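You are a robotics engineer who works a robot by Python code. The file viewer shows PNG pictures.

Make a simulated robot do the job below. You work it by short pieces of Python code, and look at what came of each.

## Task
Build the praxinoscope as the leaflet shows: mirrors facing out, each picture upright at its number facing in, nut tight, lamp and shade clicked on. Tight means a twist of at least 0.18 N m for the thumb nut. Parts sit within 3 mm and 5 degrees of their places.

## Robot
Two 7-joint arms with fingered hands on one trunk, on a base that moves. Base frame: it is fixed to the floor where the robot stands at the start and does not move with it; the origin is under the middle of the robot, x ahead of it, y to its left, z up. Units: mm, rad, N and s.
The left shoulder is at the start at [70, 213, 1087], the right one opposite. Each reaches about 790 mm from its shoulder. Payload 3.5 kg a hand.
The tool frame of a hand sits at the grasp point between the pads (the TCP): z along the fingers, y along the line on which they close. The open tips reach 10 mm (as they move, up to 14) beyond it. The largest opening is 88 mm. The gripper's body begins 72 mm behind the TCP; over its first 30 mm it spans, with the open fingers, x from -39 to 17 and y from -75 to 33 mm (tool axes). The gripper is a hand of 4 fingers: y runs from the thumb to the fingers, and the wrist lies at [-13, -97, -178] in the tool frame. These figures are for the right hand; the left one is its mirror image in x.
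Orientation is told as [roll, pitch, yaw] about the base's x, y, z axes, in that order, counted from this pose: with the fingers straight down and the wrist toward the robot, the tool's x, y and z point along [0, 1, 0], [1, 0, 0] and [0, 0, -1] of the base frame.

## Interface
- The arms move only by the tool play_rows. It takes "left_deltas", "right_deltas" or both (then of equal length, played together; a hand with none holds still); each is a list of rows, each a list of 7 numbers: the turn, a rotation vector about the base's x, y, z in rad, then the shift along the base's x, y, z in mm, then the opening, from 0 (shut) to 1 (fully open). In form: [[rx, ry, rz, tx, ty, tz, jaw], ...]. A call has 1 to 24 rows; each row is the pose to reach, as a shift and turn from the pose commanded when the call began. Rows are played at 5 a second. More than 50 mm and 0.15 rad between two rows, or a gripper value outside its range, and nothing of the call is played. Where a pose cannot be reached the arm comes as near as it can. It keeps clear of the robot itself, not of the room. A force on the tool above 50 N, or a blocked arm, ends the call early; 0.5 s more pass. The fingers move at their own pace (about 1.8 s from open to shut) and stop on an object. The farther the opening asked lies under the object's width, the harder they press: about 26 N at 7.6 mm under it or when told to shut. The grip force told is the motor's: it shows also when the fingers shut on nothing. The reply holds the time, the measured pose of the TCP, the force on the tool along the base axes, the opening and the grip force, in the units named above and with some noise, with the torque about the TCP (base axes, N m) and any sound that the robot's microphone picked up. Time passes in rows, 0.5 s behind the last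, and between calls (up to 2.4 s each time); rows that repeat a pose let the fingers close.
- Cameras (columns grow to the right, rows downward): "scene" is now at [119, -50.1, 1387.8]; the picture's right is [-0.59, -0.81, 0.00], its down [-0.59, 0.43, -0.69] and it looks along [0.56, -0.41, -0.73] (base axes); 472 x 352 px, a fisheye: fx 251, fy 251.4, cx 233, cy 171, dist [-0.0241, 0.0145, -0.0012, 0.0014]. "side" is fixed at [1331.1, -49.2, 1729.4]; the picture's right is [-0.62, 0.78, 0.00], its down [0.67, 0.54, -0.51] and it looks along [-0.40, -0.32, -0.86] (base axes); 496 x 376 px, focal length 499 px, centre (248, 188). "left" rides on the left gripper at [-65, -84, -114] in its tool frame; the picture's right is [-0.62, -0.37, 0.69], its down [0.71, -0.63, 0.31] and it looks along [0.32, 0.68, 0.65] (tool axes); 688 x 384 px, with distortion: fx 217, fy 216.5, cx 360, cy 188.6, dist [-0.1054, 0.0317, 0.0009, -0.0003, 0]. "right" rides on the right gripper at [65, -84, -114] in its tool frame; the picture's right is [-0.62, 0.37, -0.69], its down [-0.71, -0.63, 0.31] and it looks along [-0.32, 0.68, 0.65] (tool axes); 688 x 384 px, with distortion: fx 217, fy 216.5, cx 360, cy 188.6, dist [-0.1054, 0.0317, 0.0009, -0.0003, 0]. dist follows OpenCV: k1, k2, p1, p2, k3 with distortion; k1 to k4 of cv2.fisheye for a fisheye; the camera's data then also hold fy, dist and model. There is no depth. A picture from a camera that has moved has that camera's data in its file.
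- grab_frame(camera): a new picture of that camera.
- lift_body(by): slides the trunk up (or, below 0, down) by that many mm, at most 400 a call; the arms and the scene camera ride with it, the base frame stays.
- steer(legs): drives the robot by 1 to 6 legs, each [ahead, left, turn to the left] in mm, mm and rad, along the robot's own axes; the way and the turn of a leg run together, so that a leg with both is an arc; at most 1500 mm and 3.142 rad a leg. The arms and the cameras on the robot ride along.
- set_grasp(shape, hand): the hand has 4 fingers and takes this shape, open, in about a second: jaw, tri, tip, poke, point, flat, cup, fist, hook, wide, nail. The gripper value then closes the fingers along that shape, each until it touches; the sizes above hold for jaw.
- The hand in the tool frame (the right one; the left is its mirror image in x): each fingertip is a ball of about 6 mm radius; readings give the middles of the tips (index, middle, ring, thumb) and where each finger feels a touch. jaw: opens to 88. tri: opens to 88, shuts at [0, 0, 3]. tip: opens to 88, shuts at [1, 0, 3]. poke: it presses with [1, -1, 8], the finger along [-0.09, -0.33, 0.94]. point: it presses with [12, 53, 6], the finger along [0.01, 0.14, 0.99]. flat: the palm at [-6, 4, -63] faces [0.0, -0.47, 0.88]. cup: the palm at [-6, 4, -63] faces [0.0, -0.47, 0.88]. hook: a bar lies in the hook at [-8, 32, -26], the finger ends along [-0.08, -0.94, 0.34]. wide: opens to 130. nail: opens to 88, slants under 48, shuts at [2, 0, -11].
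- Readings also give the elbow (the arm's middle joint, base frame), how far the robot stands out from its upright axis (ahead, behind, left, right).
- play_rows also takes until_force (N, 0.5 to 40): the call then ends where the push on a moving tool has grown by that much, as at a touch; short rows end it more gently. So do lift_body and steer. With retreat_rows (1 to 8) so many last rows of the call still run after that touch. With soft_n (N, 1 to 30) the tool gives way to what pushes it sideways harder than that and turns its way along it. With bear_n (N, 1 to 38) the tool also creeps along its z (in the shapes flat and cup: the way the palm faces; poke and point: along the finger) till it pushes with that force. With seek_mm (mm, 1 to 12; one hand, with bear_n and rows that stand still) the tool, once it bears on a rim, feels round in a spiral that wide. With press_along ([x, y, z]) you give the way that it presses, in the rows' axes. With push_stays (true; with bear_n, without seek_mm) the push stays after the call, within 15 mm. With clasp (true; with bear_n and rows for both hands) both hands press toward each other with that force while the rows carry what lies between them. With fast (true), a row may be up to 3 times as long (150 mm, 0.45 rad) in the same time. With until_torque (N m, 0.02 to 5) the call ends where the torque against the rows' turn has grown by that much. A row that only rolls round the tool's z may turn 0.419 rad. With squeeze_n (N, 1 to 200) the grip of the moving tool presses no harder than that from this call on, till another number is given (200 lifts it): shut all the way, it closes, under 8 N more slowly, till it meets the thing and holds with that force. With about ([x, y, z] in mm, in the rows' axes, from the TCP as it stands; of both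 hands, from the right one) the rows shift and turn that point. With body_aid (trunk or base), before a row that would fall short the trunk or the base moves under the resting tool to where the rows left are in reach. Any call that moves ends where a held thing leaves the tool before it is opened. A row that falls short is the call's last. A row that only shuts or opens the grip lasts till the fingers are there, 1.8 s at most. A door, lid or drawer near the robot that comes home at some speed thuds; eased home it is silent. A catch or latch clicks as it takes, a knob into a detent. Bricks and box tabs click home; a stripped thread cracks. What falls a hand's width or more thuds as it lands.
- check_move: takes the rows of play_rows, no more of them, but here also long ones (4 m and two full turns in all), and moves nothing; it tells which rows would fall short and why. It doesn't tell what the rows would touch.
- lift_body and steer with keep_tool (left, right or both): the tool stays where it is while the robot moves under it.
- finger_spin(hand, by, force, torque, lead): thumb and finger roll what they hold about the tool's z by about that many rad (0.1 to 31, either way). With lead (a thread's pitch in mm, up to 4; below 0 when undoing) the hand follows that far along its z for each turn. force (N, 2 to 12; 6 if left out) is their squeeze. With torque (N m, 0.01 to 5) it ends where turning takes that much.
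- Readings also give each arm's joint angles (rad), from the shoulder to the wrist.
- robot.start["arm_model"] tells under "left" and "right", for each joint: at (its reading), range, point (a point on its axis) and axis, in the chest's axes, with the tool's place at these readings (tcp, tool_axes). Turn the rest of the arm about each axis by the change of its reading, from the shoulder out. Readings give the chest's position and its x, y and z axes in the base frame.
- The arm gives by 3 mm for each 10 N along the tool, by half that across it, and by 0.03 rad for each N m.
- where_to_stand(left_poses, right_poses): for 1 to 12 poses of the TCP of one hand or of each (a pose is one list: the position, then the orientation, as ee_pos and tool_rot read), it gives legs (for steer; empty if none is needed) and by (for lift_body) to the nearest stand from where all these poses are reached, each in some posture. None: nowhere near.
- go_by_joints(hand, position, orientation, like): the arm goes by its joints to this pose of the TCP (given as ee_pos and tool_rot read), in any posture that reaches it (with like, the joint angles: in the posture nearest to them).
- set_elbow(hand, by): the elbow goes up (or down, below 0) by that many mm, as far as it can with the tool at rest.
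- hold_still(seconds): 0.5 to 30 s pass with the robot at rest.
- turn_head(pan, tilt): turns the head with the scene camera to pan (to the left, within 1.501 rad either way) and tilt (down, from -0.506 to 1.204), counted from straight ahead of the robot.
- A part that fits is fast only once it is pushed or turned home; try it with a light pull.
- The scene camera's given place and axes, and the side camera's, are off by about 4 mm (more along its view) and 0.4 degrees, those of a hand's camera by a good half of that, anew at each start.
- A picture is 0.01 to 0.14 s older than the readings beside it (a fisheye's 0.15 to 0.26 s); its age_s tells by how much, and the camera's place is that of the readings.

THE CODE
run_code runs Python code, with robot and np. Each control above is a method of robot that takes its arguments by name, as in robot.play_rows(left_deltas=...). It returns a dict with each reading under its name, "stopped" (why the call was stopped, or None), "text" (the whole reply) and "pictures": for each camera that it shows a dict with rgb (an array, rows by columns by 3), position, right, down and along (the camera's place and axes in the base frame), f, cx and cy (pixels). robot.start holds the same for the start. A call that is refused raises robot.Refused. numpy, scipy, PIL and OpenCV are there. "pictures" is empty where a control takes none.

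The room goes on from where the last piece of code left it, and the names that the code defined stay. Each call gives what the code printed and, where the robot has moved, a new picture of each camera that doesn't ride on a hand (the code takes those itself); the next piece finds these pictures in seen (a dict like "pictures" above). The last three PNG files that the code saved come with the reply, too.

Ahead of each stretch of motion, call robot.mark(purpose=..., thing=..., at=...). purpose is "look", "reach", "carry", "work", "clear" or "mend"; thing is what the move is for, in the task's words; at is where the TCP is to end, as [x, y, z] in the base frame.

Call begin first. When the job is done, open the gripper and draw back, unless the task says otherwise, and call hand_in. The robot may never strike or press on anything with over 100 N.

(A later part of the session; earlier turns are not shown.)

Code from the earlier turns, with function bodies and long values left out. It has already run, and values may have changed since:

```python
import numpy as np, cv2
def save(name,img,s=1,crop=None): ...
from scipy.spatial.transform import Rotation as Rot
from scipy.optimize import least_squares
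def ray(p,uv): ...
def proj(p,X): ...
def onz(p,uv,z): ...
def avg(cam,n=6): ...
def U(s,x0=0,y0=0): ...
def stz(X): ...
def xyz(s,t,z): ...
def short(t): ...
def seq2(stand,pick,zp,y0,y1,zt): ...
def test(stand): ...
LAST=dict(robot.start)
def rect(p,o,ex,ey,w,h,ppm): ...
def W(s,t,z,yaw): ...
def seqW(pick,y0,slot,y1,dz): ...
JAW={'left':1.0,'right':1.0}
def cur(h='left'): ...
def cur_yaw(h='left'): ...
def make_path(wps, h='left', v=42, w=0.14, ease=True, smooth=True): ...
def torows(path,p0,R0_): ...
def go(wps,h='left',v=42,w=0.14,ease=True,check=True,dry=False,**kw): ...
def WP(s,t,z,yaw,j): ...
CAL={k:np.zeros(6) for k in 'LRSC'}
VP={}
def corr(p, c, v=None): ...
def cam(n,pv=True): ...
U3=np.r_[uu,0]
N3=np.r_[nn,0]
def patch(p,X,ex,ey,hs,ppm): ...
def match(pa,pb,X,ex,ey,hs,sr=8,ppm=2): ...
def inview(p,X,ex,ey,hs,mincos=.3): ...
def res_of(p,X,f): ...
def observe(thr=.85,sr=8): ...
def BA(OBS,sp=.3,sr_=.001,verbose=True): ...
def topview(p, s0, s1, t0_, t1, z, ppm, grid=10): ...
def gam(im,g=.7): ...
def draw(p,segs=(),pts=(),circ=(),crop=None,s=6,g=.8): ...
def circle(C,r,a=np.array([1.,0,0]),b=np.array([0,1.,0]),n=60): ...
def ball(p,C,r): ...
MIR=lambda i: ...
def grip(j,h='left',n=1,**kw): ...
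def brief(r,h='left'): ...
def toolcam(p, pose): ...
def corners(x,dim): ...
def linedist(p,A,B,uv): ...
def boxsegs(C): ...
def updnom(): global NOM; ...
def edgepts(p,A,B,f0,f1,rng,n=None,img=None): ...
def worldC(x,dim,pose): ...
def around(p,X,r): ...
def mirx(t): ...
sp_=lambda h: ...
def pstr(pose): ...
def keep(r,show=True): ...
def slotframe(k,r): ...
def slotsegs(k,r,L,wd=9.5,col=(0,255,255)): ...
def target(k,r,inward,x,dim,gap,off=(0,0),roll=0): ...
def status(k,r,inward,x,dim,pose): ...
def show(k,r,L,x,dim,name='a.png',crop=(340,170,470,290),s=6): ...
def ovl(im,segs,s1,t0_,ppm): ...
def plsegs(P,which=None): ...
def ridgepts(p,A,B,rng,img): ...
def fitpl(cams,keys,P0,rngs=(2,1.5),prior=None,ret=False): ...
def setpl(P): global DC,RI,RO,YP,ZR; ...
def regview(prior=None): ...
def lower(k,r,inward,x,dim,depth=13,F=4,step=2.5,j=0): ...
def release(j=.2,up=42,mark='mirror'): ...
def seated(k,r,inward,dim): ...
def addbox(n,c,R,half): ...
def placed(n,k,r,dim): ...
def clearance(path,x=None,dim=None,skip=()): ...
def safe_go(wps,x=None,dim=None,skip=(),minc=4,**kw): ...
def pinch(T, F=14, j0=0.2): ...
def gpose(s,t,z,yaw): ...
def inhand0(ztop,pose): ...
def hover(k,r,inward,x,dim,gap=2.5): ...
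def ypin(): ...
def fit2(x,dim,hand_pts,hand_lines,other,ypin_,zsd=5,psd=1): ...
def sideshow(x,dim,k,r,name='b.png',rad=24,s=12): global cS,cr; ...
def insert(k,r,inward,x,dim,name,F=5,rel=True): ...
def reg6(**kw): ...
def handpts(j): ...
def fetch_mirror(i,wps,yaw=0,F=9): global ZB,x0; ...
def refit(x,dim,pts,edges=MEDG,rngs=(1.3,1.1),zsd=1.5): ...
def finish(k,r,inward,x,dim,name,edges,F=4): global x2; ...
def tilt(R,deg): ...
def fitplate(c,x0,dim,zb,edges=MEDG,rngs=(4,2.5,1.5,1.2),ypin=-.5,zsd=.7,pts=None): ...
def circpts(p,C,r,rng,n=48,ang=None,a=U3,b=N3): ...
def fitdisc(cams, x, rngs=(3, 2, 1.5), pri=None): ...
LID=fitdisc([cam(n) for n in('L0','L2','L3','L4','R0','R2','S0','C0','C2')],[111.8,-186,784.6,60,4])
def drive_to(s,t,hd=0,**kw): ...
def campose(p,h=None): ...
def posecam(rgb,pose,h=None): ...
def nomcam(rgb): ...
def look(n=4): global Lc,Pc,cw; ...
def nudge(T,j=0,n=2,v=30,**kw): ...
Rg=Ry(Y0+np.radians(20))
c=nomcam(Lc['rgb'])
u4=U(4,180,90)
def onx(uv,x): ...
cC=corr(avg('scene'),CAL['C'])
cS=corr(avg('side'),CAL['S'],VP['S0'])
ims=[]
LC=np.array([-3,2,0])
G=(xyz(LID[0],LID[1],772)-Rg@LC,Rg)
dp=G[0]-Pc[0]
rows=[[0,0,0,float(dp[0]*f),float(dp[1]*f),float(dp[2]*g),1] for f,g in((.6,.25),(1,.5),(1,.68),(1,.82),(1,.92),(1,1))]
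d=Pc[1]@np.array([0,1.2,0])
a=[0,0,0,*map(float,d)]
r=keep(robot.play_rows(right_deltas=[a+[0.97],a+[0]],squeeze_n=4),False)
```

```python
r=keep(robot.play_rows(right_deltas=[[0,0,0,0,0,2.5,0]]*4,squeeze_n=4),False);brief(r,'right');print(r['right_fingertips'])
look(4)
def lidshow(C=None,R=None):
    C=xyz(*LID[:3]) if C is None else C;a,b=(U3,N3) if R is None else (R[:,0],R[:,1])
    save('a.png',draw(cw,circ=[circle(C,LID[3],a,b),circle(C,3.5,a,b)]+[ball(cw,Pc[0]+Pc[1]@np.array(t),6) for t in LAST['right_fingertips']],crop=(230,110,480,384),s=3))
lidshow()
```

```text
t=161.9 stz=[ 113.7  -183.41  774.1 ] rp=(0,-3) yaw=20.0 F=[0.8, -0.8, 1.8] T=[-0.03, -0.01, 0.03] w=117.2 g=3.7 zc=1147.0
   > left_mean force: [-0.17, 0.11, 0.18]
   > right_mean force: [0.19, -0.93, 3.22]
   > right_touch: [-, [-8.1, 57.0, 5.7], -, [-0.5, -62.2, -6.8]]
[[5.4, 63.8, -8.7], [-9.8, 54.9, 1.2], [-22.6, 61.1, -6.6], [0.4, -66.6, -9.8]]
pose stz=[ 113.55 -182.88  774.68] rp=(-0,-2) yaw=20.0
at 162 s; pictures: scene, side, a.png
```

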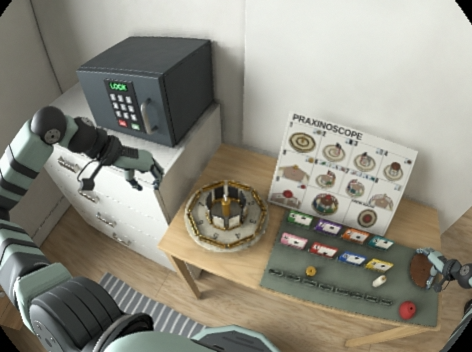

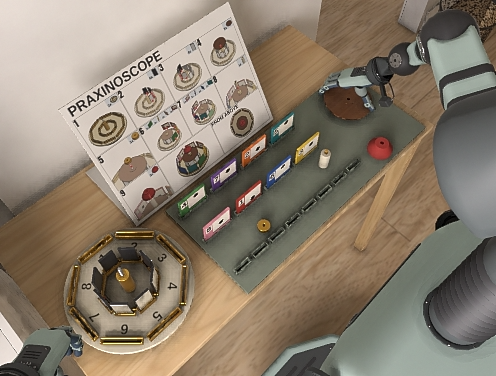

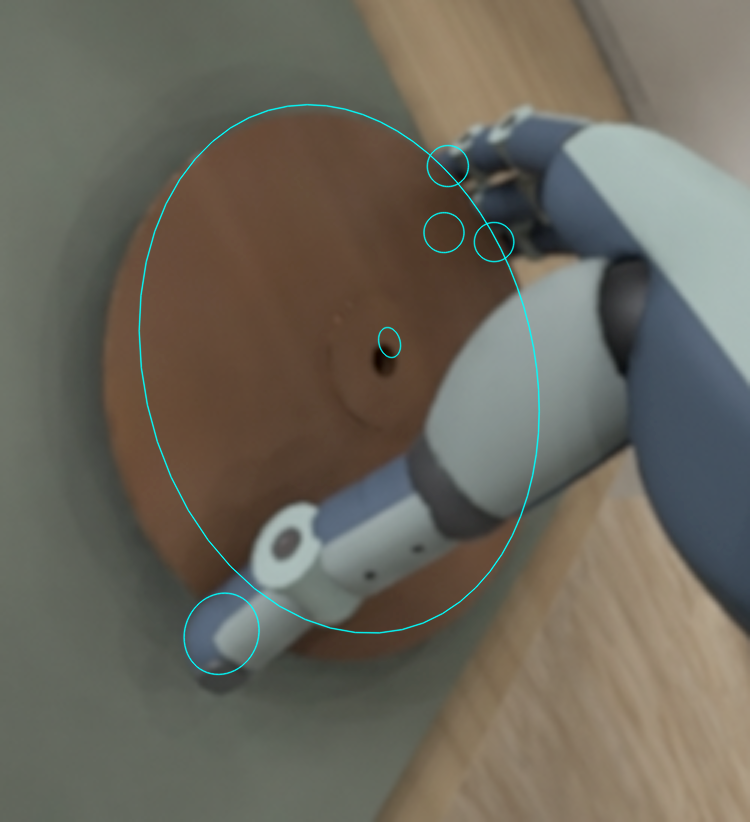

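```python
def lidR(x):return Rot.from_rotvec([x[3],x[4],0]).as_matrix()
def holepx(c,X,rad=7):
    u_,v_=np.round(proj(c,X)).astype(int);im=cv2.GaussianBlur(c['rgb'].astype(np.float32).sum(2),(0,0),.7)[v_-rad:v_+rad+1,u_-rad:u_+rad+1]
    wgt=np.clip((np.median(im)+im.min())/2-im,0,None);g=np.mgrid[-rad:rad+1,-rad:rad+1];return np.array([u_+(wgt*g[1]).sum()/wgt.sum(),v_+(wgt*g[0]).sum()/wgt.sum()])
def fitlid(x,rngs=(6,4,2.5,1.5),hole=None,th_=4):
    c=nomcam(Lc['rgb']);x=np.array(x,float);x00=x.copy();r0=59.8
    # angles in the tool frame (from +x toward +y); near side shows the lower edge
    far=np.radians(np.r_[np.linspace(22,76,12),np.linspace(-125,-105,0)]);near=np.radians(np.r_[np.linspace(-72,-5,14),np.linspace(-135,-108,6)])
    for rng in rngs:
        R=lidR(x);E=[(dz,circpts(c,x[:3]+dz*R[:,2],r0,rng,ang=an,a=R[:,0],b=R[:,1])) for dz,an in((0,far),(th_,near))]
        hp=holepx(c,x[:3],9) if hole is None else hole
        def f(x):
            R=lidR(x);r=[]
            for dz,e in E:
                d=ray(c,e);C=x[:3]+dz*R[:,2];l=((C-c['position'])@R[:,2])/(d@R[:,2]);P=c['position']+d*l[:,None];r.append((np.linalg.norm(P-C,axis=1)-r0)/l*217*.8)
            r=np.concatenate(r)/.5;return np.r_[np.sign(r)*np.sqrt(np.log1p(r*r)),(proj(c,x[:3]+.3*R[:,2])-hp)/.25,(x[2]-x00[2])/6]
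        s=least_squares(f,x,x_scale=[1,1,1,.02,.02]);x=s.x
    print('lid in tool',x[:3],'tilt deg',np.degrees(x[3:]),'med',np.median(np.abs(s.fun)).round(2),len(s.fun),'sd',np.sqrt(np.diag(np.linalg.inv(s.jac.T@s.jac)))*[1,1,1,57,57]);return x
def lidshow2(x,extra=(),segs=()):
    R=Pc[1]@lidR(x);C=Pc[0]+Pc[1]@x[:3];a,b=R[:,0],R[:,1]
    save('a.png',draw(cw,segs=segs,circ=[circle(C,59.8,a,b),circle(C+4*R[:,2],59.8,a,b),circle(C,3.5,a,b)]+list(extra),crop=(200,100,480,384),s=3))
xl=fitlid([-3,-2,-10,0,0])
robot.mark(purpose='carry',thing='lid',at=list(map(float,xyz(789,-167,858))))
r=keep(robot.play_rows(right_deltas=[[0,0,0,0,0,z,0] for z in(2,4,6,8,8)],squeeze_n=5),False);brief(r,'right');print(r['right_fingertips'])
look(4);xl=fitlid(xl);lidshow2(xl)
```

```text
lid in tool [ -3.1   -3.81 -10.64] tilt deg [-3.87 -1.73] med 0.19 29 sd [0.16 0.27 0.41 0.51 0.6 ]
t=163.4 stz=[ 112.6  -183.45  781.5 ] rp=(0,3) yaw=19.9 F=[0.8, -0.4, -0.2] T=[0.02, -0.04, -0.05] w=92.3 g=0.1 zc=1147.0
[[5.5, 57.9, -1.4], [-9.6, 42.6, 4.2], [-23.1, 56.0, -3.5], [0.4, -57.1, -2.4]]
pose stz=[ 112.53 -182.44  781.92] rp=(-1,3) yaw=19.9
lid in tool [ -2.27 -12.23  -6.06] tilt deg [-11.09  -2.52] med 0.41 35 sd [0.13 0.16 0.25 0.59 0.93]
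at 163 s; pictures: scene, side, a.png
```

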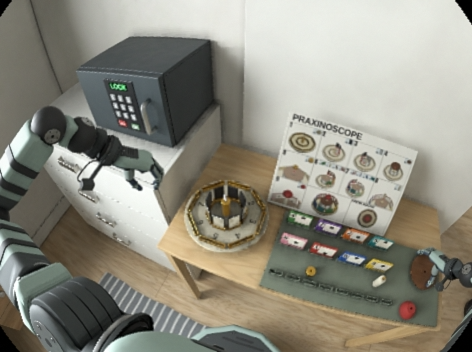

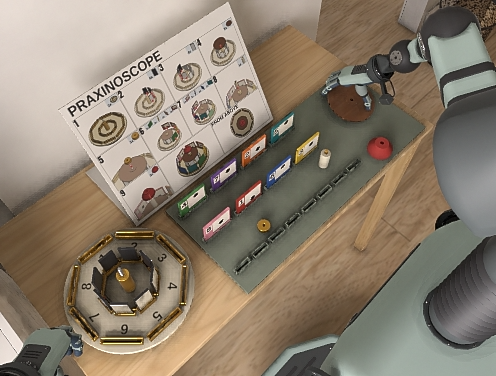

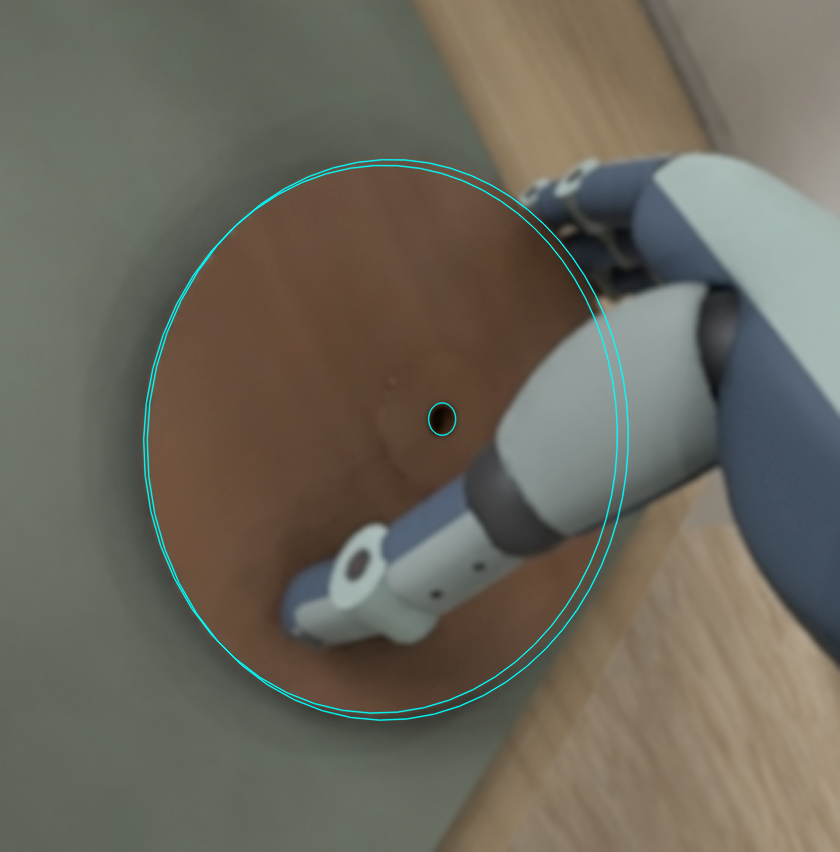

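```python
robot.mark(purpose='mend',thing='lid',at=LAST['right_ee_pos'])
r=keep(robot.play_rows(right_deltas=[[0,0,0,0,0,0,j] for j in(.78,.86,.93,1)]),False);JAW['right']=1;brief(r,'right');print(r['right_fingertips'])
look(6);xl=fitlid([-2.3,-12,-3,0,0]);lidshow2(xl);print(stz(Pc[0]+Pc[1]@xl[:3]))
cC=corr(avg('scene'),CAL['C']);cS=corr(avg('side'),CAL['S'],VP['S0']);X=Pc[0]+Pc[1]@xl[:3]
save('b.png',np.hstack([draw(cS,crop=around(cS,X,40),s=8,g=.6),draw(cC,crop=around(cC,X,32),s=10,g=.6)]))
```

```text
t=165.4 stz=[ 112.6  -183.45  781.4 ] rp=(0,1) yaw=19.9 F=[-0.3, 0.5, 0.3] T=[0.04, 0.0, 0.06] w=130.3 g=0.2 zc=1147.0
   > left_mean force: [-0.06, 0.18, 0.02]
   > right_mean force: [-0.02, -0.04, 0.38]
[[6.3, 69.9, -12.9], [-9.5, 70.1, -11.4], [-24.1, 71.1, -13.8], [0.7, -71.4, -12.7]]
pose stz=[ 112.53 -182.4   781.77] rp=(-1,2) yaw=19.9
lid in tool [ -2.54 -14.36  -2.5 ] tilt deg [ 0.55 -1.3 ] med 0.11 30 sd [0.15 0.22 0.41 0.46 0.6 ]
[ 105.27 -169.76  784.31]
at 165 s; pictures: scene, side, a.png, b.png
```

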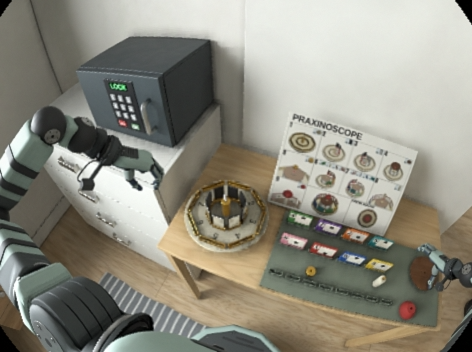

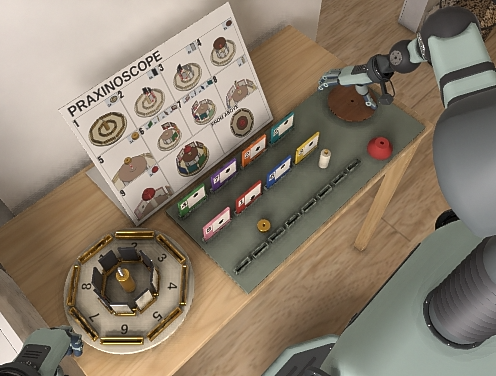

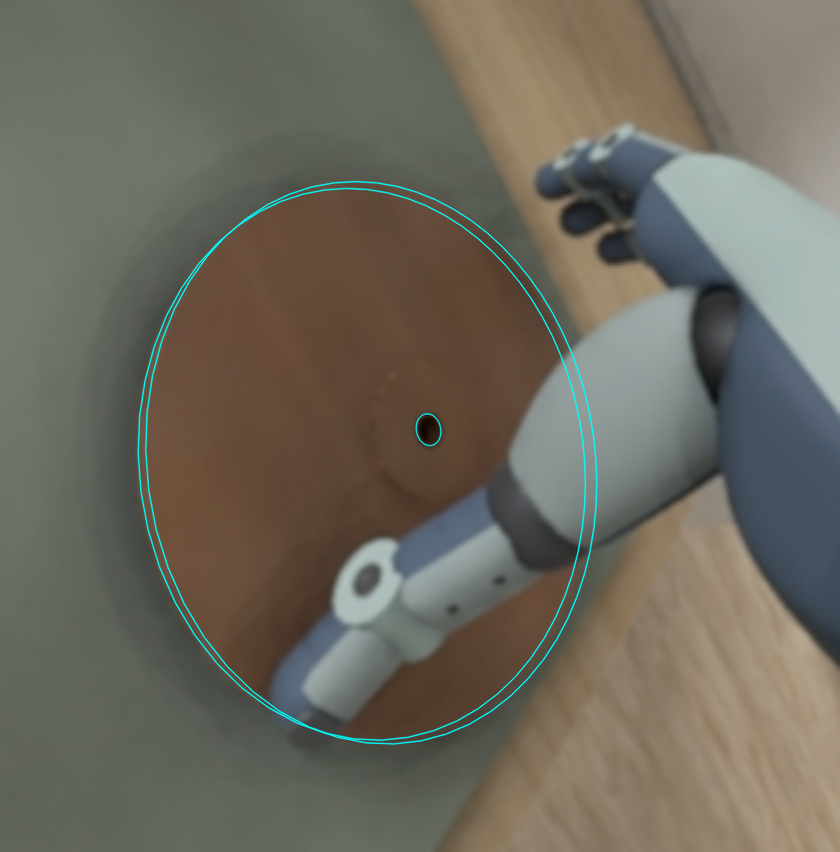

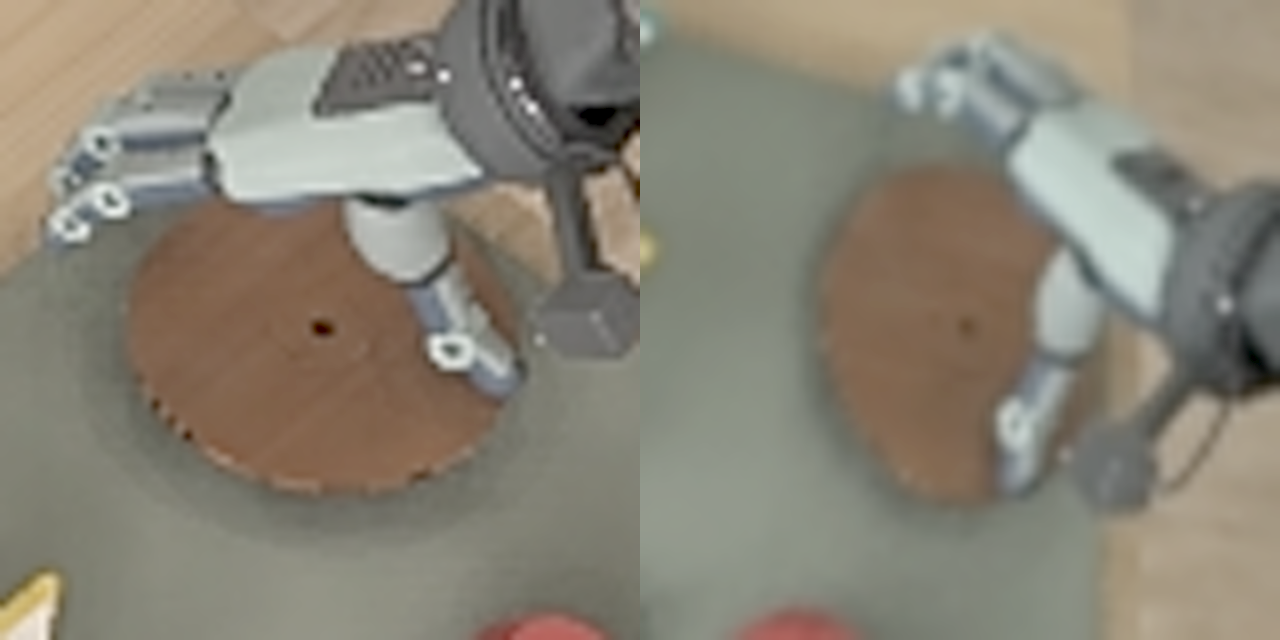

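```python
LC0=stz(Pc[0]+Pc[1]@xl[:3]);LC0[2]=784.4;Xl=xyz(*LC0)
Rg2=Rg@Rot.from_rotvec([-np.radians(1.9),0,0]).as_matrix()
tp=lambda c:(Xl-Rg2@np.array(c),Rg2)
p,R=cur('right');off=p-Pc[0]
wp=[tp([-3.5,-5,-1]),tp([-3.5,.5,-4]),tp([-3.5,.5,-8]),tp([-3.5,-.3,-10])]
rows=torows([(a+off,b@Pc[1].T@R,1) for a,b in wp],p,R)
robot.mark(purpose='reach',thing='lid',at=list(map(float,wp[-1][0])))
r=keep(robot.play_rows(right_deltas=rows),False);brief(r,'right');print(r['right_fingertips'])
look(6);xl=fitlid([-3.5,-.5,-10,.03,0],rngs=(4,2.5,1.5));lidshow2(xl,[ball(cw,Pc[0]+Pc[1]@np.array(t),6) for t in LAST['right_fingertips']]);print(stz(Pc[0]+Pc[1]@xl[:3]))
```

```text
t=166.6 stz=[ 108.55 -168.53  775.2 ] rp=(1,-30) yaw=19.9 F=[0.2, 0.5, 0.0] T=[0.01, 0.01, 0.0] w=130.3 g=0.0 zc=1147.0
[[6.3, 69.9, -12.9], [-9.5, 70.1, -11.4], [-24.0, 73.2, -15.4], [0.7, -71.4, -12.7]]
pose stz=[ 109.08 -168.47  775.33] rp=(2,-30) yaw=19.9
lid in tool [-3.52 -0.35 -9.2 ] tilt deg [ 2.42 -1.48] med 0.29 31 sd [0.16 0.24 0.37 0.36 0.46]
[ 105.53 -169.09  784.5 ]
at 167 s; pictures: scene, side, a.png
```

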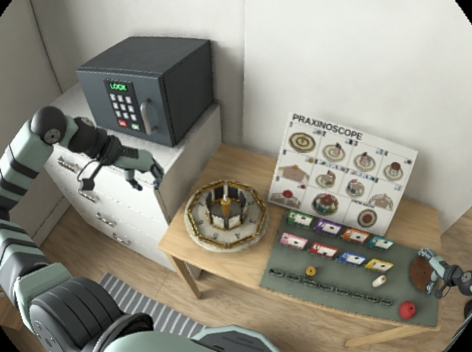

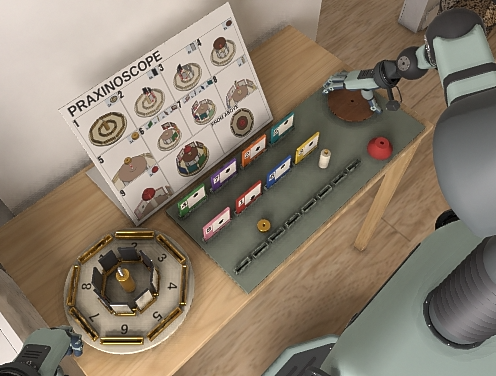

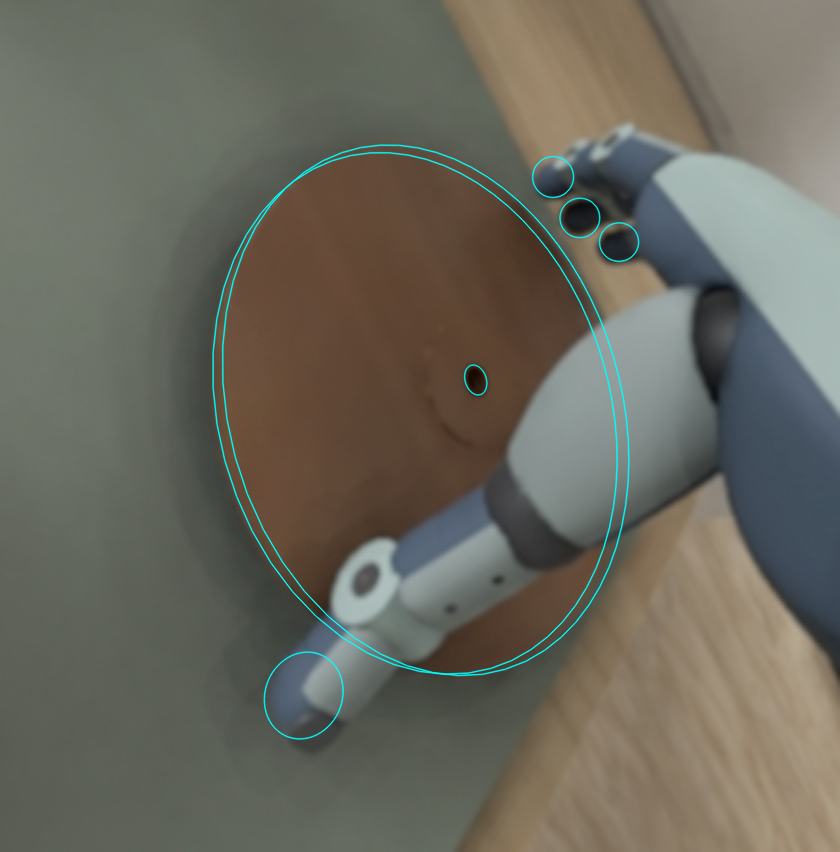

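```python
d=Pc[1]@np.array([0,.6,.8]);a=[0,0,0,*map(float,d)]
r=keep(robot.play_rows(right_deltas=[a+[0.97],a+[0.93],a+[0.89],a+[0.89]],squeeze_n=8),False);JAW['right']=.89;brief(r,'right');print(r['right_fingertips'])
look(6);xl=fitlid(xl,rngs=(4,2.5,1.5));lidshow2(xl,[ball(cw,Pc[0]+Pc[1]@np.array(t),6) for t in LAST['right_fingertips']]);print(stz(Pc[0]+Pc[1]@xl[:3]))
```

```text
t=168.4 stz=[ 108.85 -171.01  775.1 ] rp=(1,-30) yaw=19.9 F=[-0.2, 0.5, 2.1] T=[0.03, 0.05, -0.05] w=119.6 g=4.8 zc=1147.0
   > left_mean force: [0.21, -0.17, 0.19]
   > right_mean force: [0.1, 0.42, 1.76]
   > right_touch: [[6.7, 55.3, -19.5], -, -, [0.0, -60.6, -3.8]]
[[5.2, 64.0, -7.0], [-9.3, 64.5, -5.3], [-22.9, 61.8, -5.4], [-0.4, -63.8, -6.9]]
pose stz=[ 109.29 -170.64  775.43] rp=(1,-31) yaw=19.9
lid in tool [ -3.54  -1.39 -10.94] tilt deg [-6.35 -1.95] med 0.27 30 sd [0.16 0.29 0.42 0.55 0.65]
[ 105.36 -170.23  786.33]
at 168 s; pictures: scene, side, a.png
```

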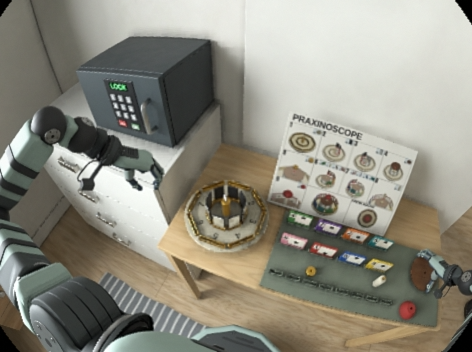

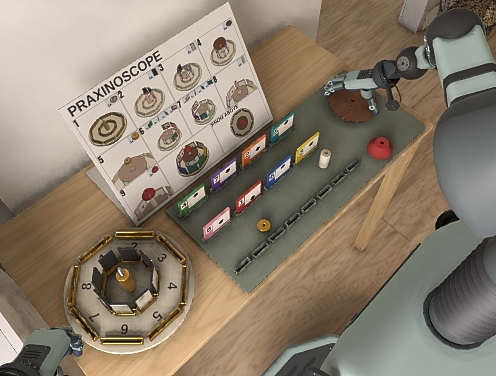

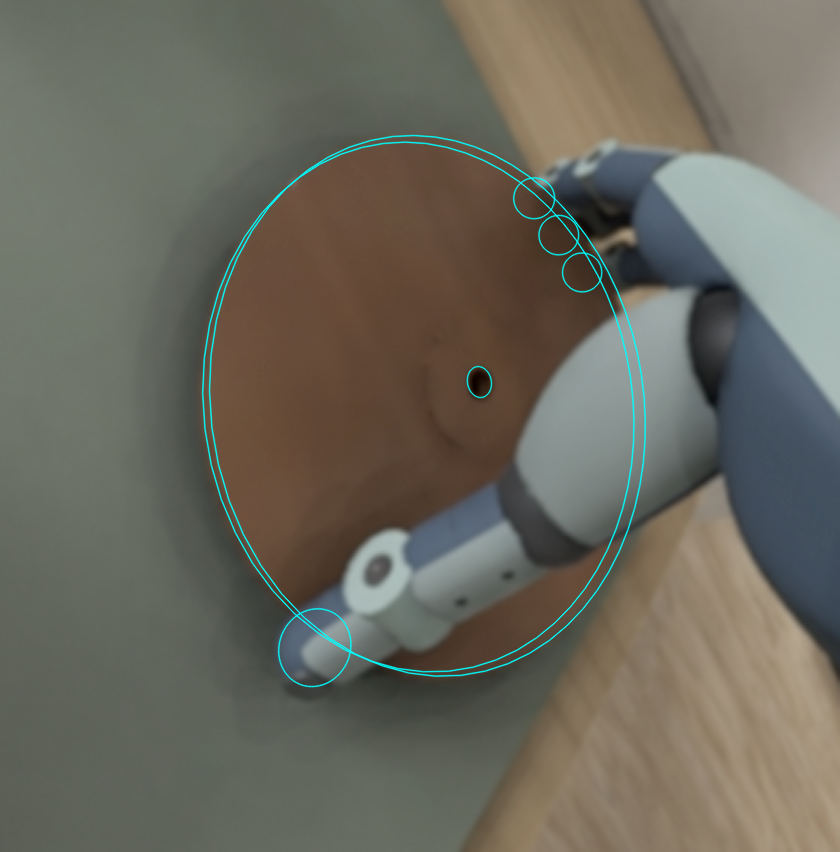

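```python
c=nomcam(Lc['rgb']);u3_=U(3,200,100);print('thumb IP',onx(u3_(376,571),7))
p,R=cur('right');piv=Pc[1]@np.array([0,-61,-4]);ax=Pc[1][:,0]
rows=[[*map(float,-ax*np.radians(a)),0,0,0,0.89] for a in(1.5,3.2,5,6.5)]
r=keep(robot.play_rows(right_deltas=rows,about=list(map(float,piv)),squeeze_n=8),False);brief(r,'right');print(r['right_fingertips'])
look(6);xl=fitlid([xl[0],xl[1],-5,0,xl[4]],rngs=(6,4,2.5,1.5));lidshow2(xl,[ball(cw,Pc[0]+Pc[1]@np.array(t),6) for t in LAST['right_fingertips']]);print(stz(Pc[0]+Pc[1]@xl[:3]))
```

```text
thumb IP [  7.   -53.72 -25.35]
t=169.6 stz=[ 109.32 -170.75  781.3 ] rp=(6,-144) yaw=19.7 F=[0.1, -0.4, 1.8] T=[0.06, 0.04, -0.03] w=112.1 g=0.4 zc=1147.0
   > right_touch: [[6.5, 53.0, -11.8], -, [-22.0, 51.5, -8.6], [0.4, -60.3, 0.4]]
[[4.8, 59.8, -5.6], [-9.0, 61.3, -3.6], [-22.8, 56.8, -3.7], [-0.2, -61.1, -5.2]]
pose stz=[ 109.8  -170.39  782.02] rp=(6,-144) yaw=19.7
lid in tool [-3.34 -4.04 -5.29] tilt deg [-4.72 -1.12] med 0.4 31 sd [0.17 0.28 0.44 0.54 0.69]
[ 105.02 -167.05  786.66]
at 170 s; pictures: scene, side, a.png
```

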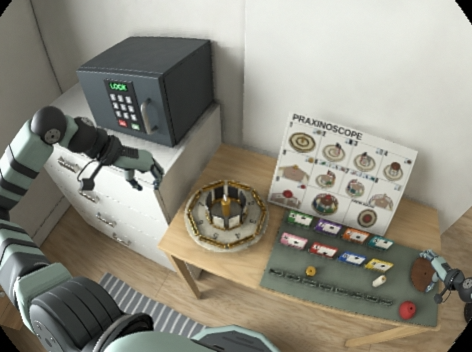

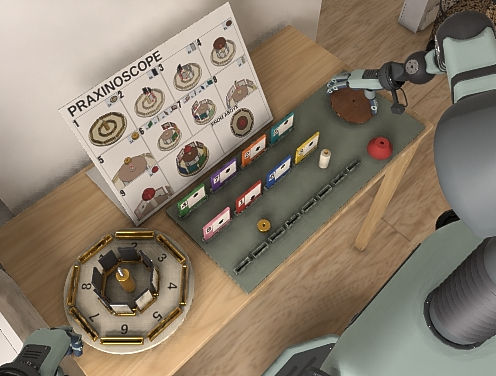

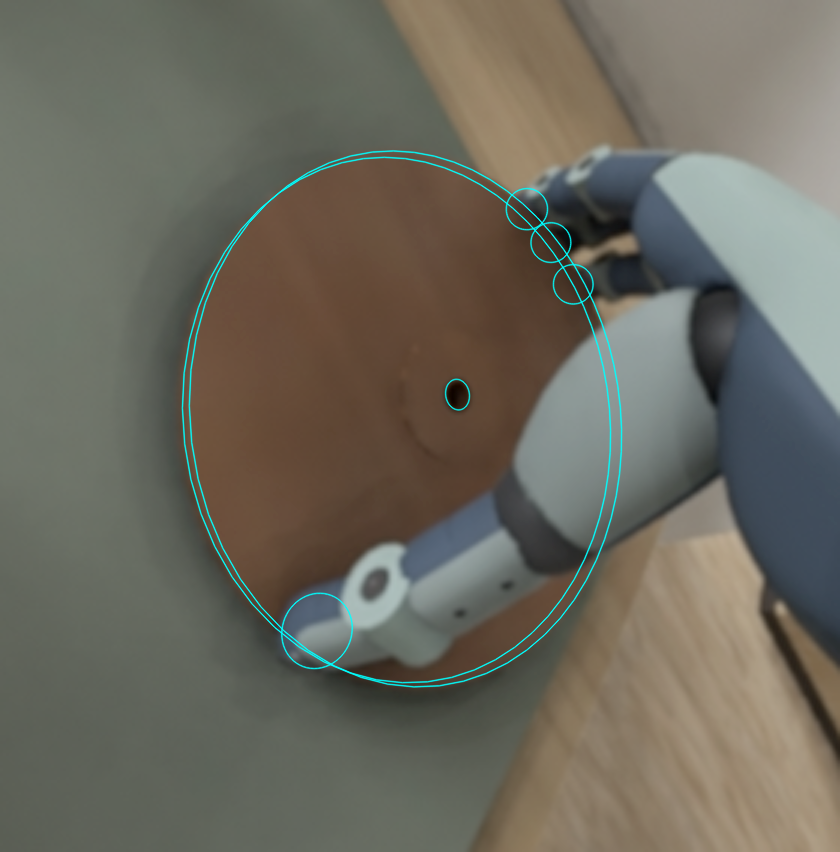

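```python
robot.mark(purpose='mend',thing='lid',at=LAST['right_ee_pos'])
p,R=cur('right');dR=Rg@Rot.from_rotvec([np.radians(.7),0,0]).as_matrix()@Pc[1].T;rv=Rot.from_matrix(dR).as_rotvec();d=Pc[1]@np.array([0,-3.5,0]);d[2]=-1.5
rows=[[0,0,0,0,0,0,.95],[0,0,0,0,0,0,1],[*map(float,rv*.5),*map(float,d*.5),1],[*map(float,rv),*map(float,d),1]]
r=keep(robot.play_rows(right_deltas=rows),False);JAW['right']=1;brief(r,'right');print(r['right_fingertips'])
look(6);xl=fitlid([-3,-1,-4,0,0],rngs=(6,4,2.5,1.5));lidshow2(xl,[ball(cw,Pc[0]+Pc[1]@np.array(t),6) for t in LAST['right_fingertips']]);print(stz(Pc[0]+Pc[1]@xl[:3]))
```

```text
t=171.5 stz=[ 107.54 -167.74  779.1 ] rp=(-5,9) yaw=20.2 F=[-0.3, 0.1, -0.4] T=[0.0, 0.0, 0.03] w=129.2 g=0.1 zc=1147.0
[[5.0, 69.9, -12.0], [-8.9, 71.2, -10.5], [-22.8, 72.1, -14.1], [0.2, -71.5, -12.7]]
pose stz=[ 108.19 -166.71  779.99] rp=(-5,9) yaw=20.2
lid in tool [-3.57 -0.24 -4.21] tilt deg [-0.13 -1.31] med 0.29 29 sd [0.17 0.3  0.46 0.45 0.55]
[ 104.78 -167.74  784.22]
at 171 s; pictures: scene, side, a.png
```

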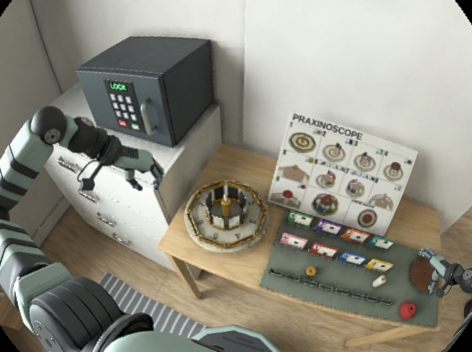

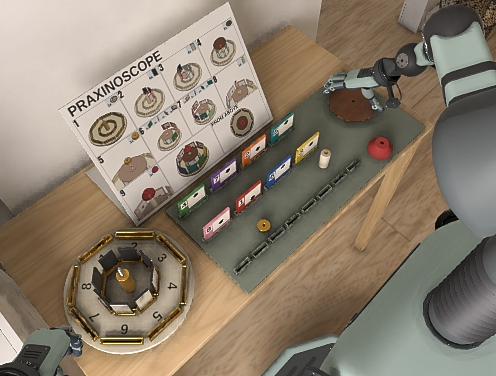

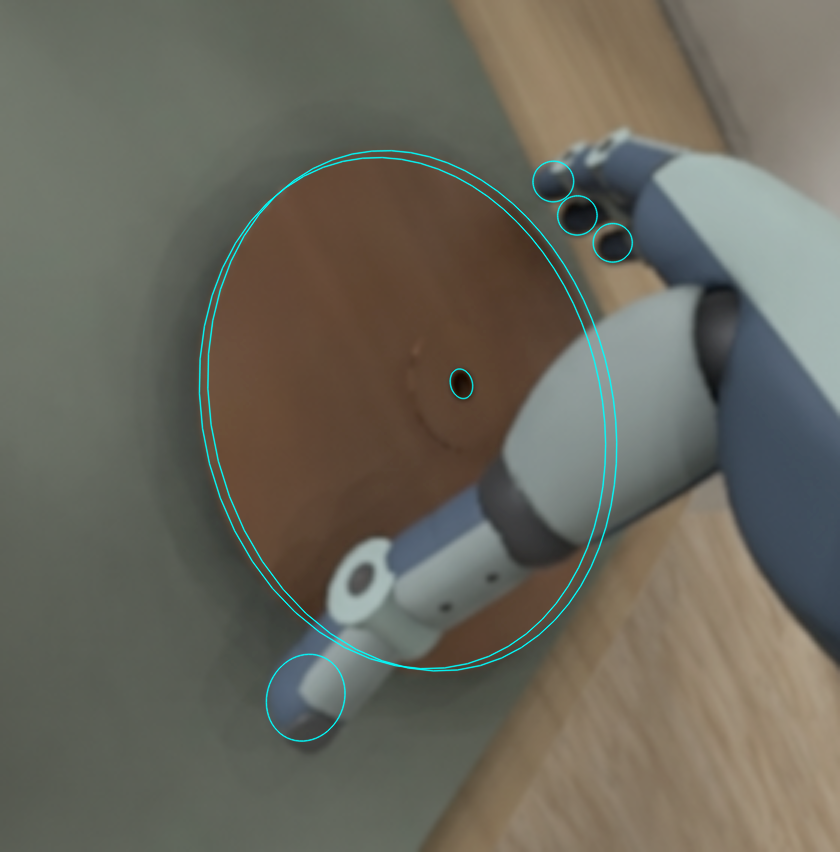

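```python
robot.mark(purpose='reach',thing='lid',at=list(map(float,Pc[0]-[0,0,3])))
d=Pc[1]@np.array([0,-.9,2.2])
r=keep(robot.play_rows(right_deltas=[[0,0,0,*map(float,d*.5),.965],[0,0,0,*map(float,d),.95]]),False);JAW['right']=.95;brief(r,'right');print(r['right_fingertips'])
look(6);xl=fitlid([-3.5,.7,-6.5,0,0],rngs=(4,2.5,1.5));lidshow2(xl,[ball(cw,Pc[0]+Pc[1]@np.array(t),6) for t in LAST['right_fingertips']]);print(stz(Pc[0]+Pc[1]@xl[:3]))
```

```text
t=172.3 stz=[ 107.87 -167.1   776.2 ] rp=(-5,7) yaw=20.2 F=[-0.4, 0.7, 0.1] T=[0.0, -0.02, -0.01] w=124.2 g=0.1 zc=1147.0
[[5.2, 65.5, -8.1], [-9.3, 68.3, -8.9], [-23.1, 68.7, -11.9], [0.5, -67.2, -9.8]]
pose stz=[ 108.07 -166.52  776.57] rp=(-5,7) yaw=20.2
lid in tool [-3.15  0.27 -6.9 ] tilt deg [ 0.02 -1.08] med 0.27 29 sd [0.16 0.27 0.41 0.41 0.52]
[ 105.27 -167.89  783.49]
at 172 s; pictures: scene, side, a.png
```

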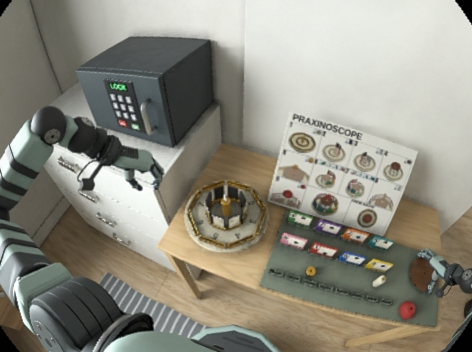

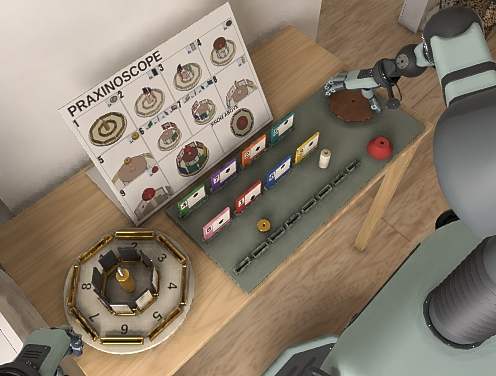

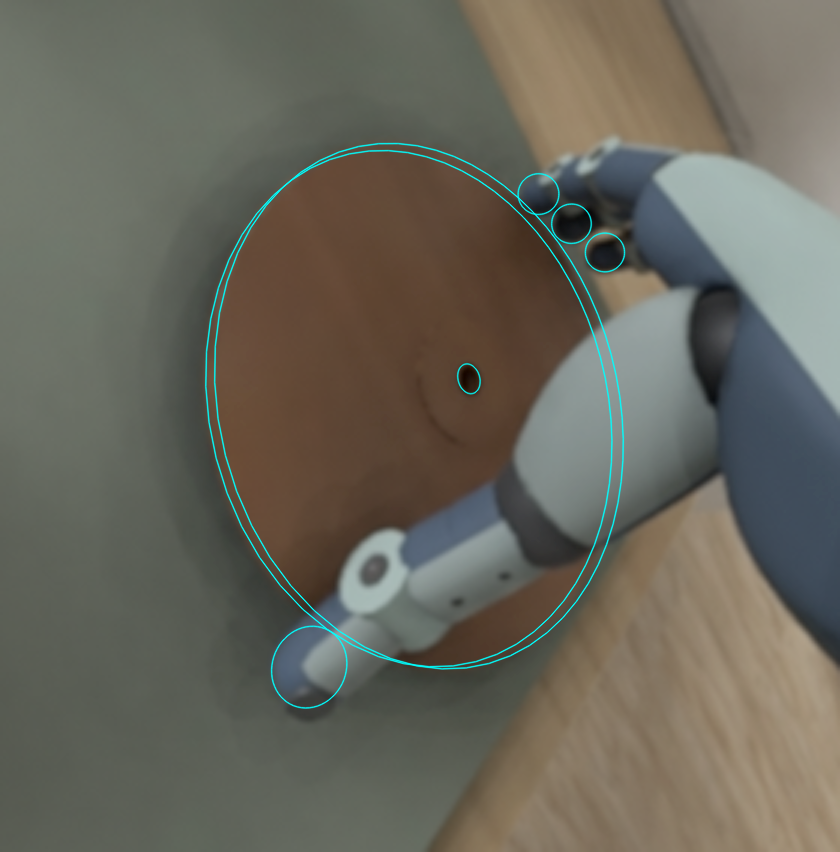

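```python
r=keep(robot.play_rows(right_deltas=[[0,0,0,0,0,0,.915],[0,0,0,0,0,0,.89]],squeeze_n=8),False);JAW['right']=.89;brief(r,'right');print(r['right_fingertips'])
look(6);xl=fitlid(xl,rngs=(4,2.5,1.5));lidshow2(xl,[ball(cw,Pc[0]+Pc[1]@np.array(t),6) for t in LAST['right_fingertips']]);print(stz(Pc[0]+Pc[1]@xl[:3]))
```

```text
t=173.4 stz=[ 107.96 -166.99  776.4 ] rp=(-5,7) yaw=20.2 F=[0.6, -0.1, 1.3] T=[0.03, -0.02, 0.01] w=119.2 g=5.0 zc=1147.0
   > left_mean force: [-0.11, -0.15, -0.11]
   > right_mean force: [0.18, -0.06, 0.22]
   > right_touch: [[5.8, 57.8, -7.8], -, -, [-0.2, -58.3, -6.1]]
[[4.7, 63.0, -6.2], [-9.1, 65.1, -7.0], [-23.4, 63.8, -9.2], [-0.5, -63.8, -6.9]]
pose stz=[ 108.15 -166.41  776.78] rp=(-5,7) yaw=20.2
lid in tool [-3.2   0.31 -7.06] tilt deg [-0.79 -1.2 ] med 0.24 30 sd [0.16 0.27 0.41 0.42 0.52]
[ 105.31 -167.84  783.85]
at 173 s; pictures: scene, side, a.png
```

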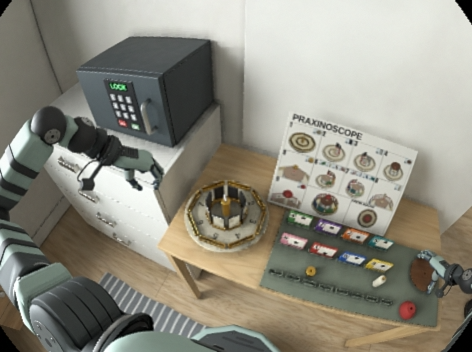

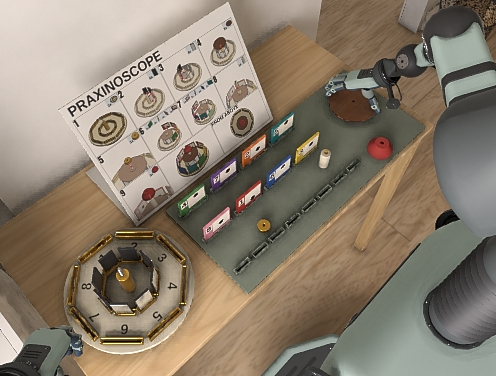

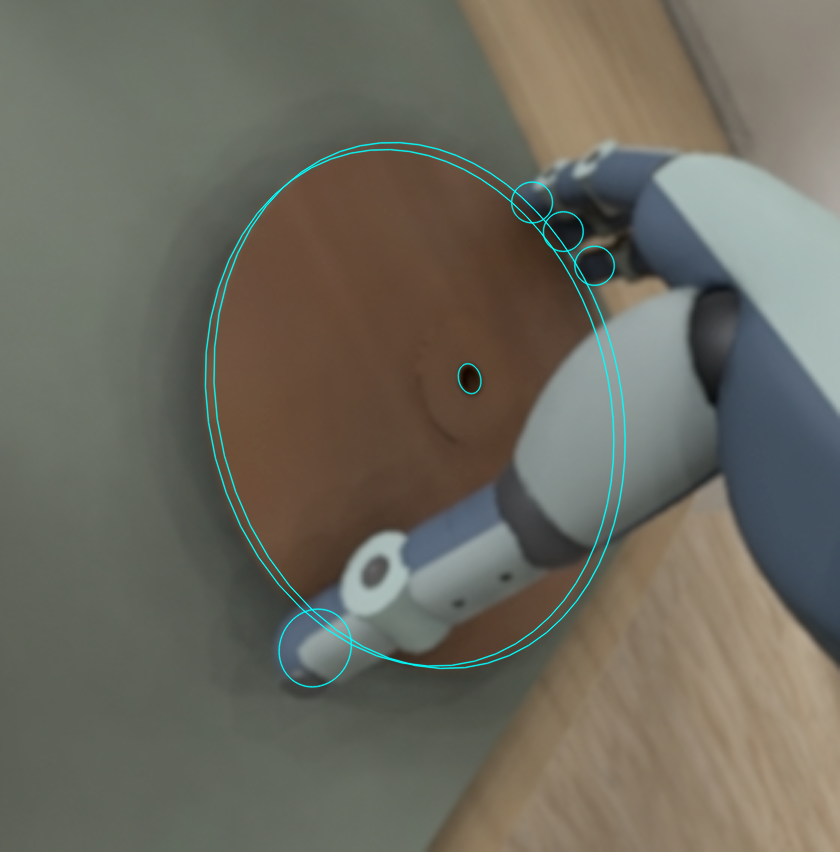

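```python
robot.mark(purpose='carry',thing='lid',at=list(map(float,xyz(789,-167,865))))
JL=.88
r=keep(robot.play_rows(right_deltas=[[0,0,0,0,0,z,JL] for z in(0,1.5,4,8,12)],squeeze_n=8),False);JAW['right']=JL;brief(r,'right');print(r['right_fingertips'])
look(6);xl=fitlid(xl,rngs=(4,2.5,1.5));lidshow2(xl,[ball(cw,Pc[0]+Pc[1]@np.array(t),6) for t in LAST['right_fingertips']]);print(stz(Pc[0]+Pc[1]@xl[:3]))
```

```text
STOPPED: stopped in row 5 (right hand): the held thing left the tool; the commanded pose is now the measured one
t=174.9 stz=[ 108.76 -166.18  784.2 ] rp=(-5,7) yaw=20.3 F=[-0.4, -0.6, -0.4] T=[-0.03, -0.03, -0.02] w=114.2 g=0.1 zc=1147.0
   > stopped in row 5 (right hand): the held thing left the tool; the commanded pose is now the measured one
[[5.4, 61.5, -5.3], [-8.6, 62.4, -4.8], [-23.3, 63.1, -8.3], [-0.2, -63.9, -6.4]]
pose stz=[ 108.35 -165.73  784.17] rp=(-5,8) yaw=20.3
Traceback (most recent call last):
  File "code86", line 5, in <module>
    look(6);xl=fitlid(xl,rngs=(4,2.5,1.5));lidshow2(xl,[ball(cw,Pc[0]+Pc[1]@np.array(t),6) for t in LAST['right_fingertips']]);print(stz(Pc[0]+Pc[1]@xl[:3]))
               ~~~~~~^^^^^^^^^^^^^^^^^^^^^
  File "code78", line 18, in fitlid
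    s=least_squares(f,x,x_scale=[1,1,1,.02,.02]);x=s.x
  File "code78", line 16, in f
    d=ray(c,e);C=x[:3]+dz*R[:,2];l=((C-c['position'])@R[:,2])/(d@R[:,2]);P=c['position']+d*l[:,None];r.append((np.linalg.norm(P-C,axis=1)-r0)/l*217*.8)
  File "code2", line 13, in ray
    elif m=='radial': n=cv2.undistortPointsIter(uv,K(p),np.array(p['dist']),None,None,(3,100,1e-9))
                        ~~~~~~~~~~~~~~~~~~~~~~~^^^^^^^^^^^^^^^^^^^^^^^^^^^^^^^^^^^^^^^^^^^^^^^^^^^^
cv2.error: OpenCV(4.12.0) /io/opencv/modules/calib3d/src/undistort.dispatch.cpp:347: error: (-215:Assertion failed) CV_IS_MAT(_src) && CV_IS_MAT(_dst) && (_src->rows == 1 || _src->cols == 1) && (_dst->rows == 1 || _dst->cols == 1) && _src->cols + _src->rows - 1 == _dst->rows + _dst->cols - 1 && (CV_MAT_TYPE(_src->type) == CV_32FC2 || CV_MAT_TYPE(_src->type) == CV_64FC2) && (CV_MAT_TYPE(_dst->type) == CV_32FC2 || CV_MAT_TYPE(_dst->type) == CV_64FC2) in function 'cvUndistortPointsInternal'
at 175 s; pictures: scene, side
```

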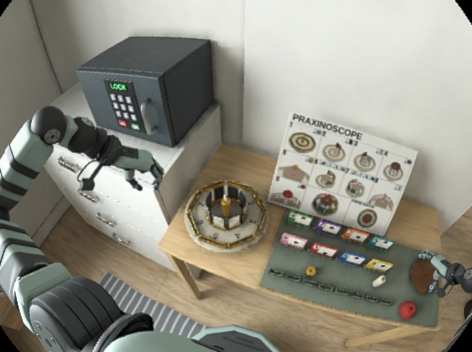

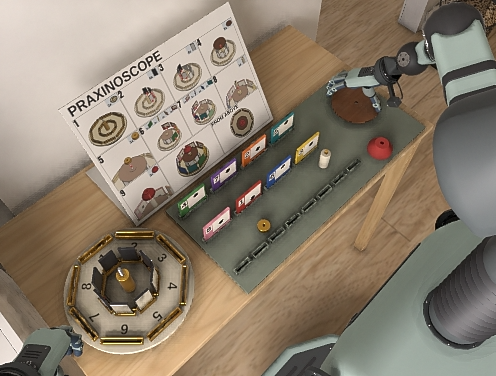

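```python
save('b.png',Lc['rgb'],3,(200,100,480,384))
c=nomcam(Lc['rgb']);im=Lc['rgb'].astype(float).sum(2);sub=cv2.GaussianBlur(im,(0,0),1)[200:290,310:370];j,i=np.unravel_index(sub.argmin(),sub.shape);print(i+310,j+200)
X=onz(cw,(i+310,j+200),784);print(stz(X));xl=fitlid(np.r_[Pc[1].T@(X-Pc[0]),0,0],rngs=(5,3,1.5));lidshow2(xl,[ball(cw,Pc[0]+Pc[1]@np.array(t),6) for t in LAST['right_fingertips']]);print(stz(Pc[0]+Pc[1]@xl[:3]))
```

```text
345 235
[ 103.16 -160.49  784.  ]
lid in tool [-3.82 -6.8   0.32] tilt deg [-0.01 -1.12] med 0.13 29 sd [0.17 0.29 0.48 0.5  0.6 ]
[ 102.4  -160.67  783.92]
at 175 s; pictures: b.png, a.png
```

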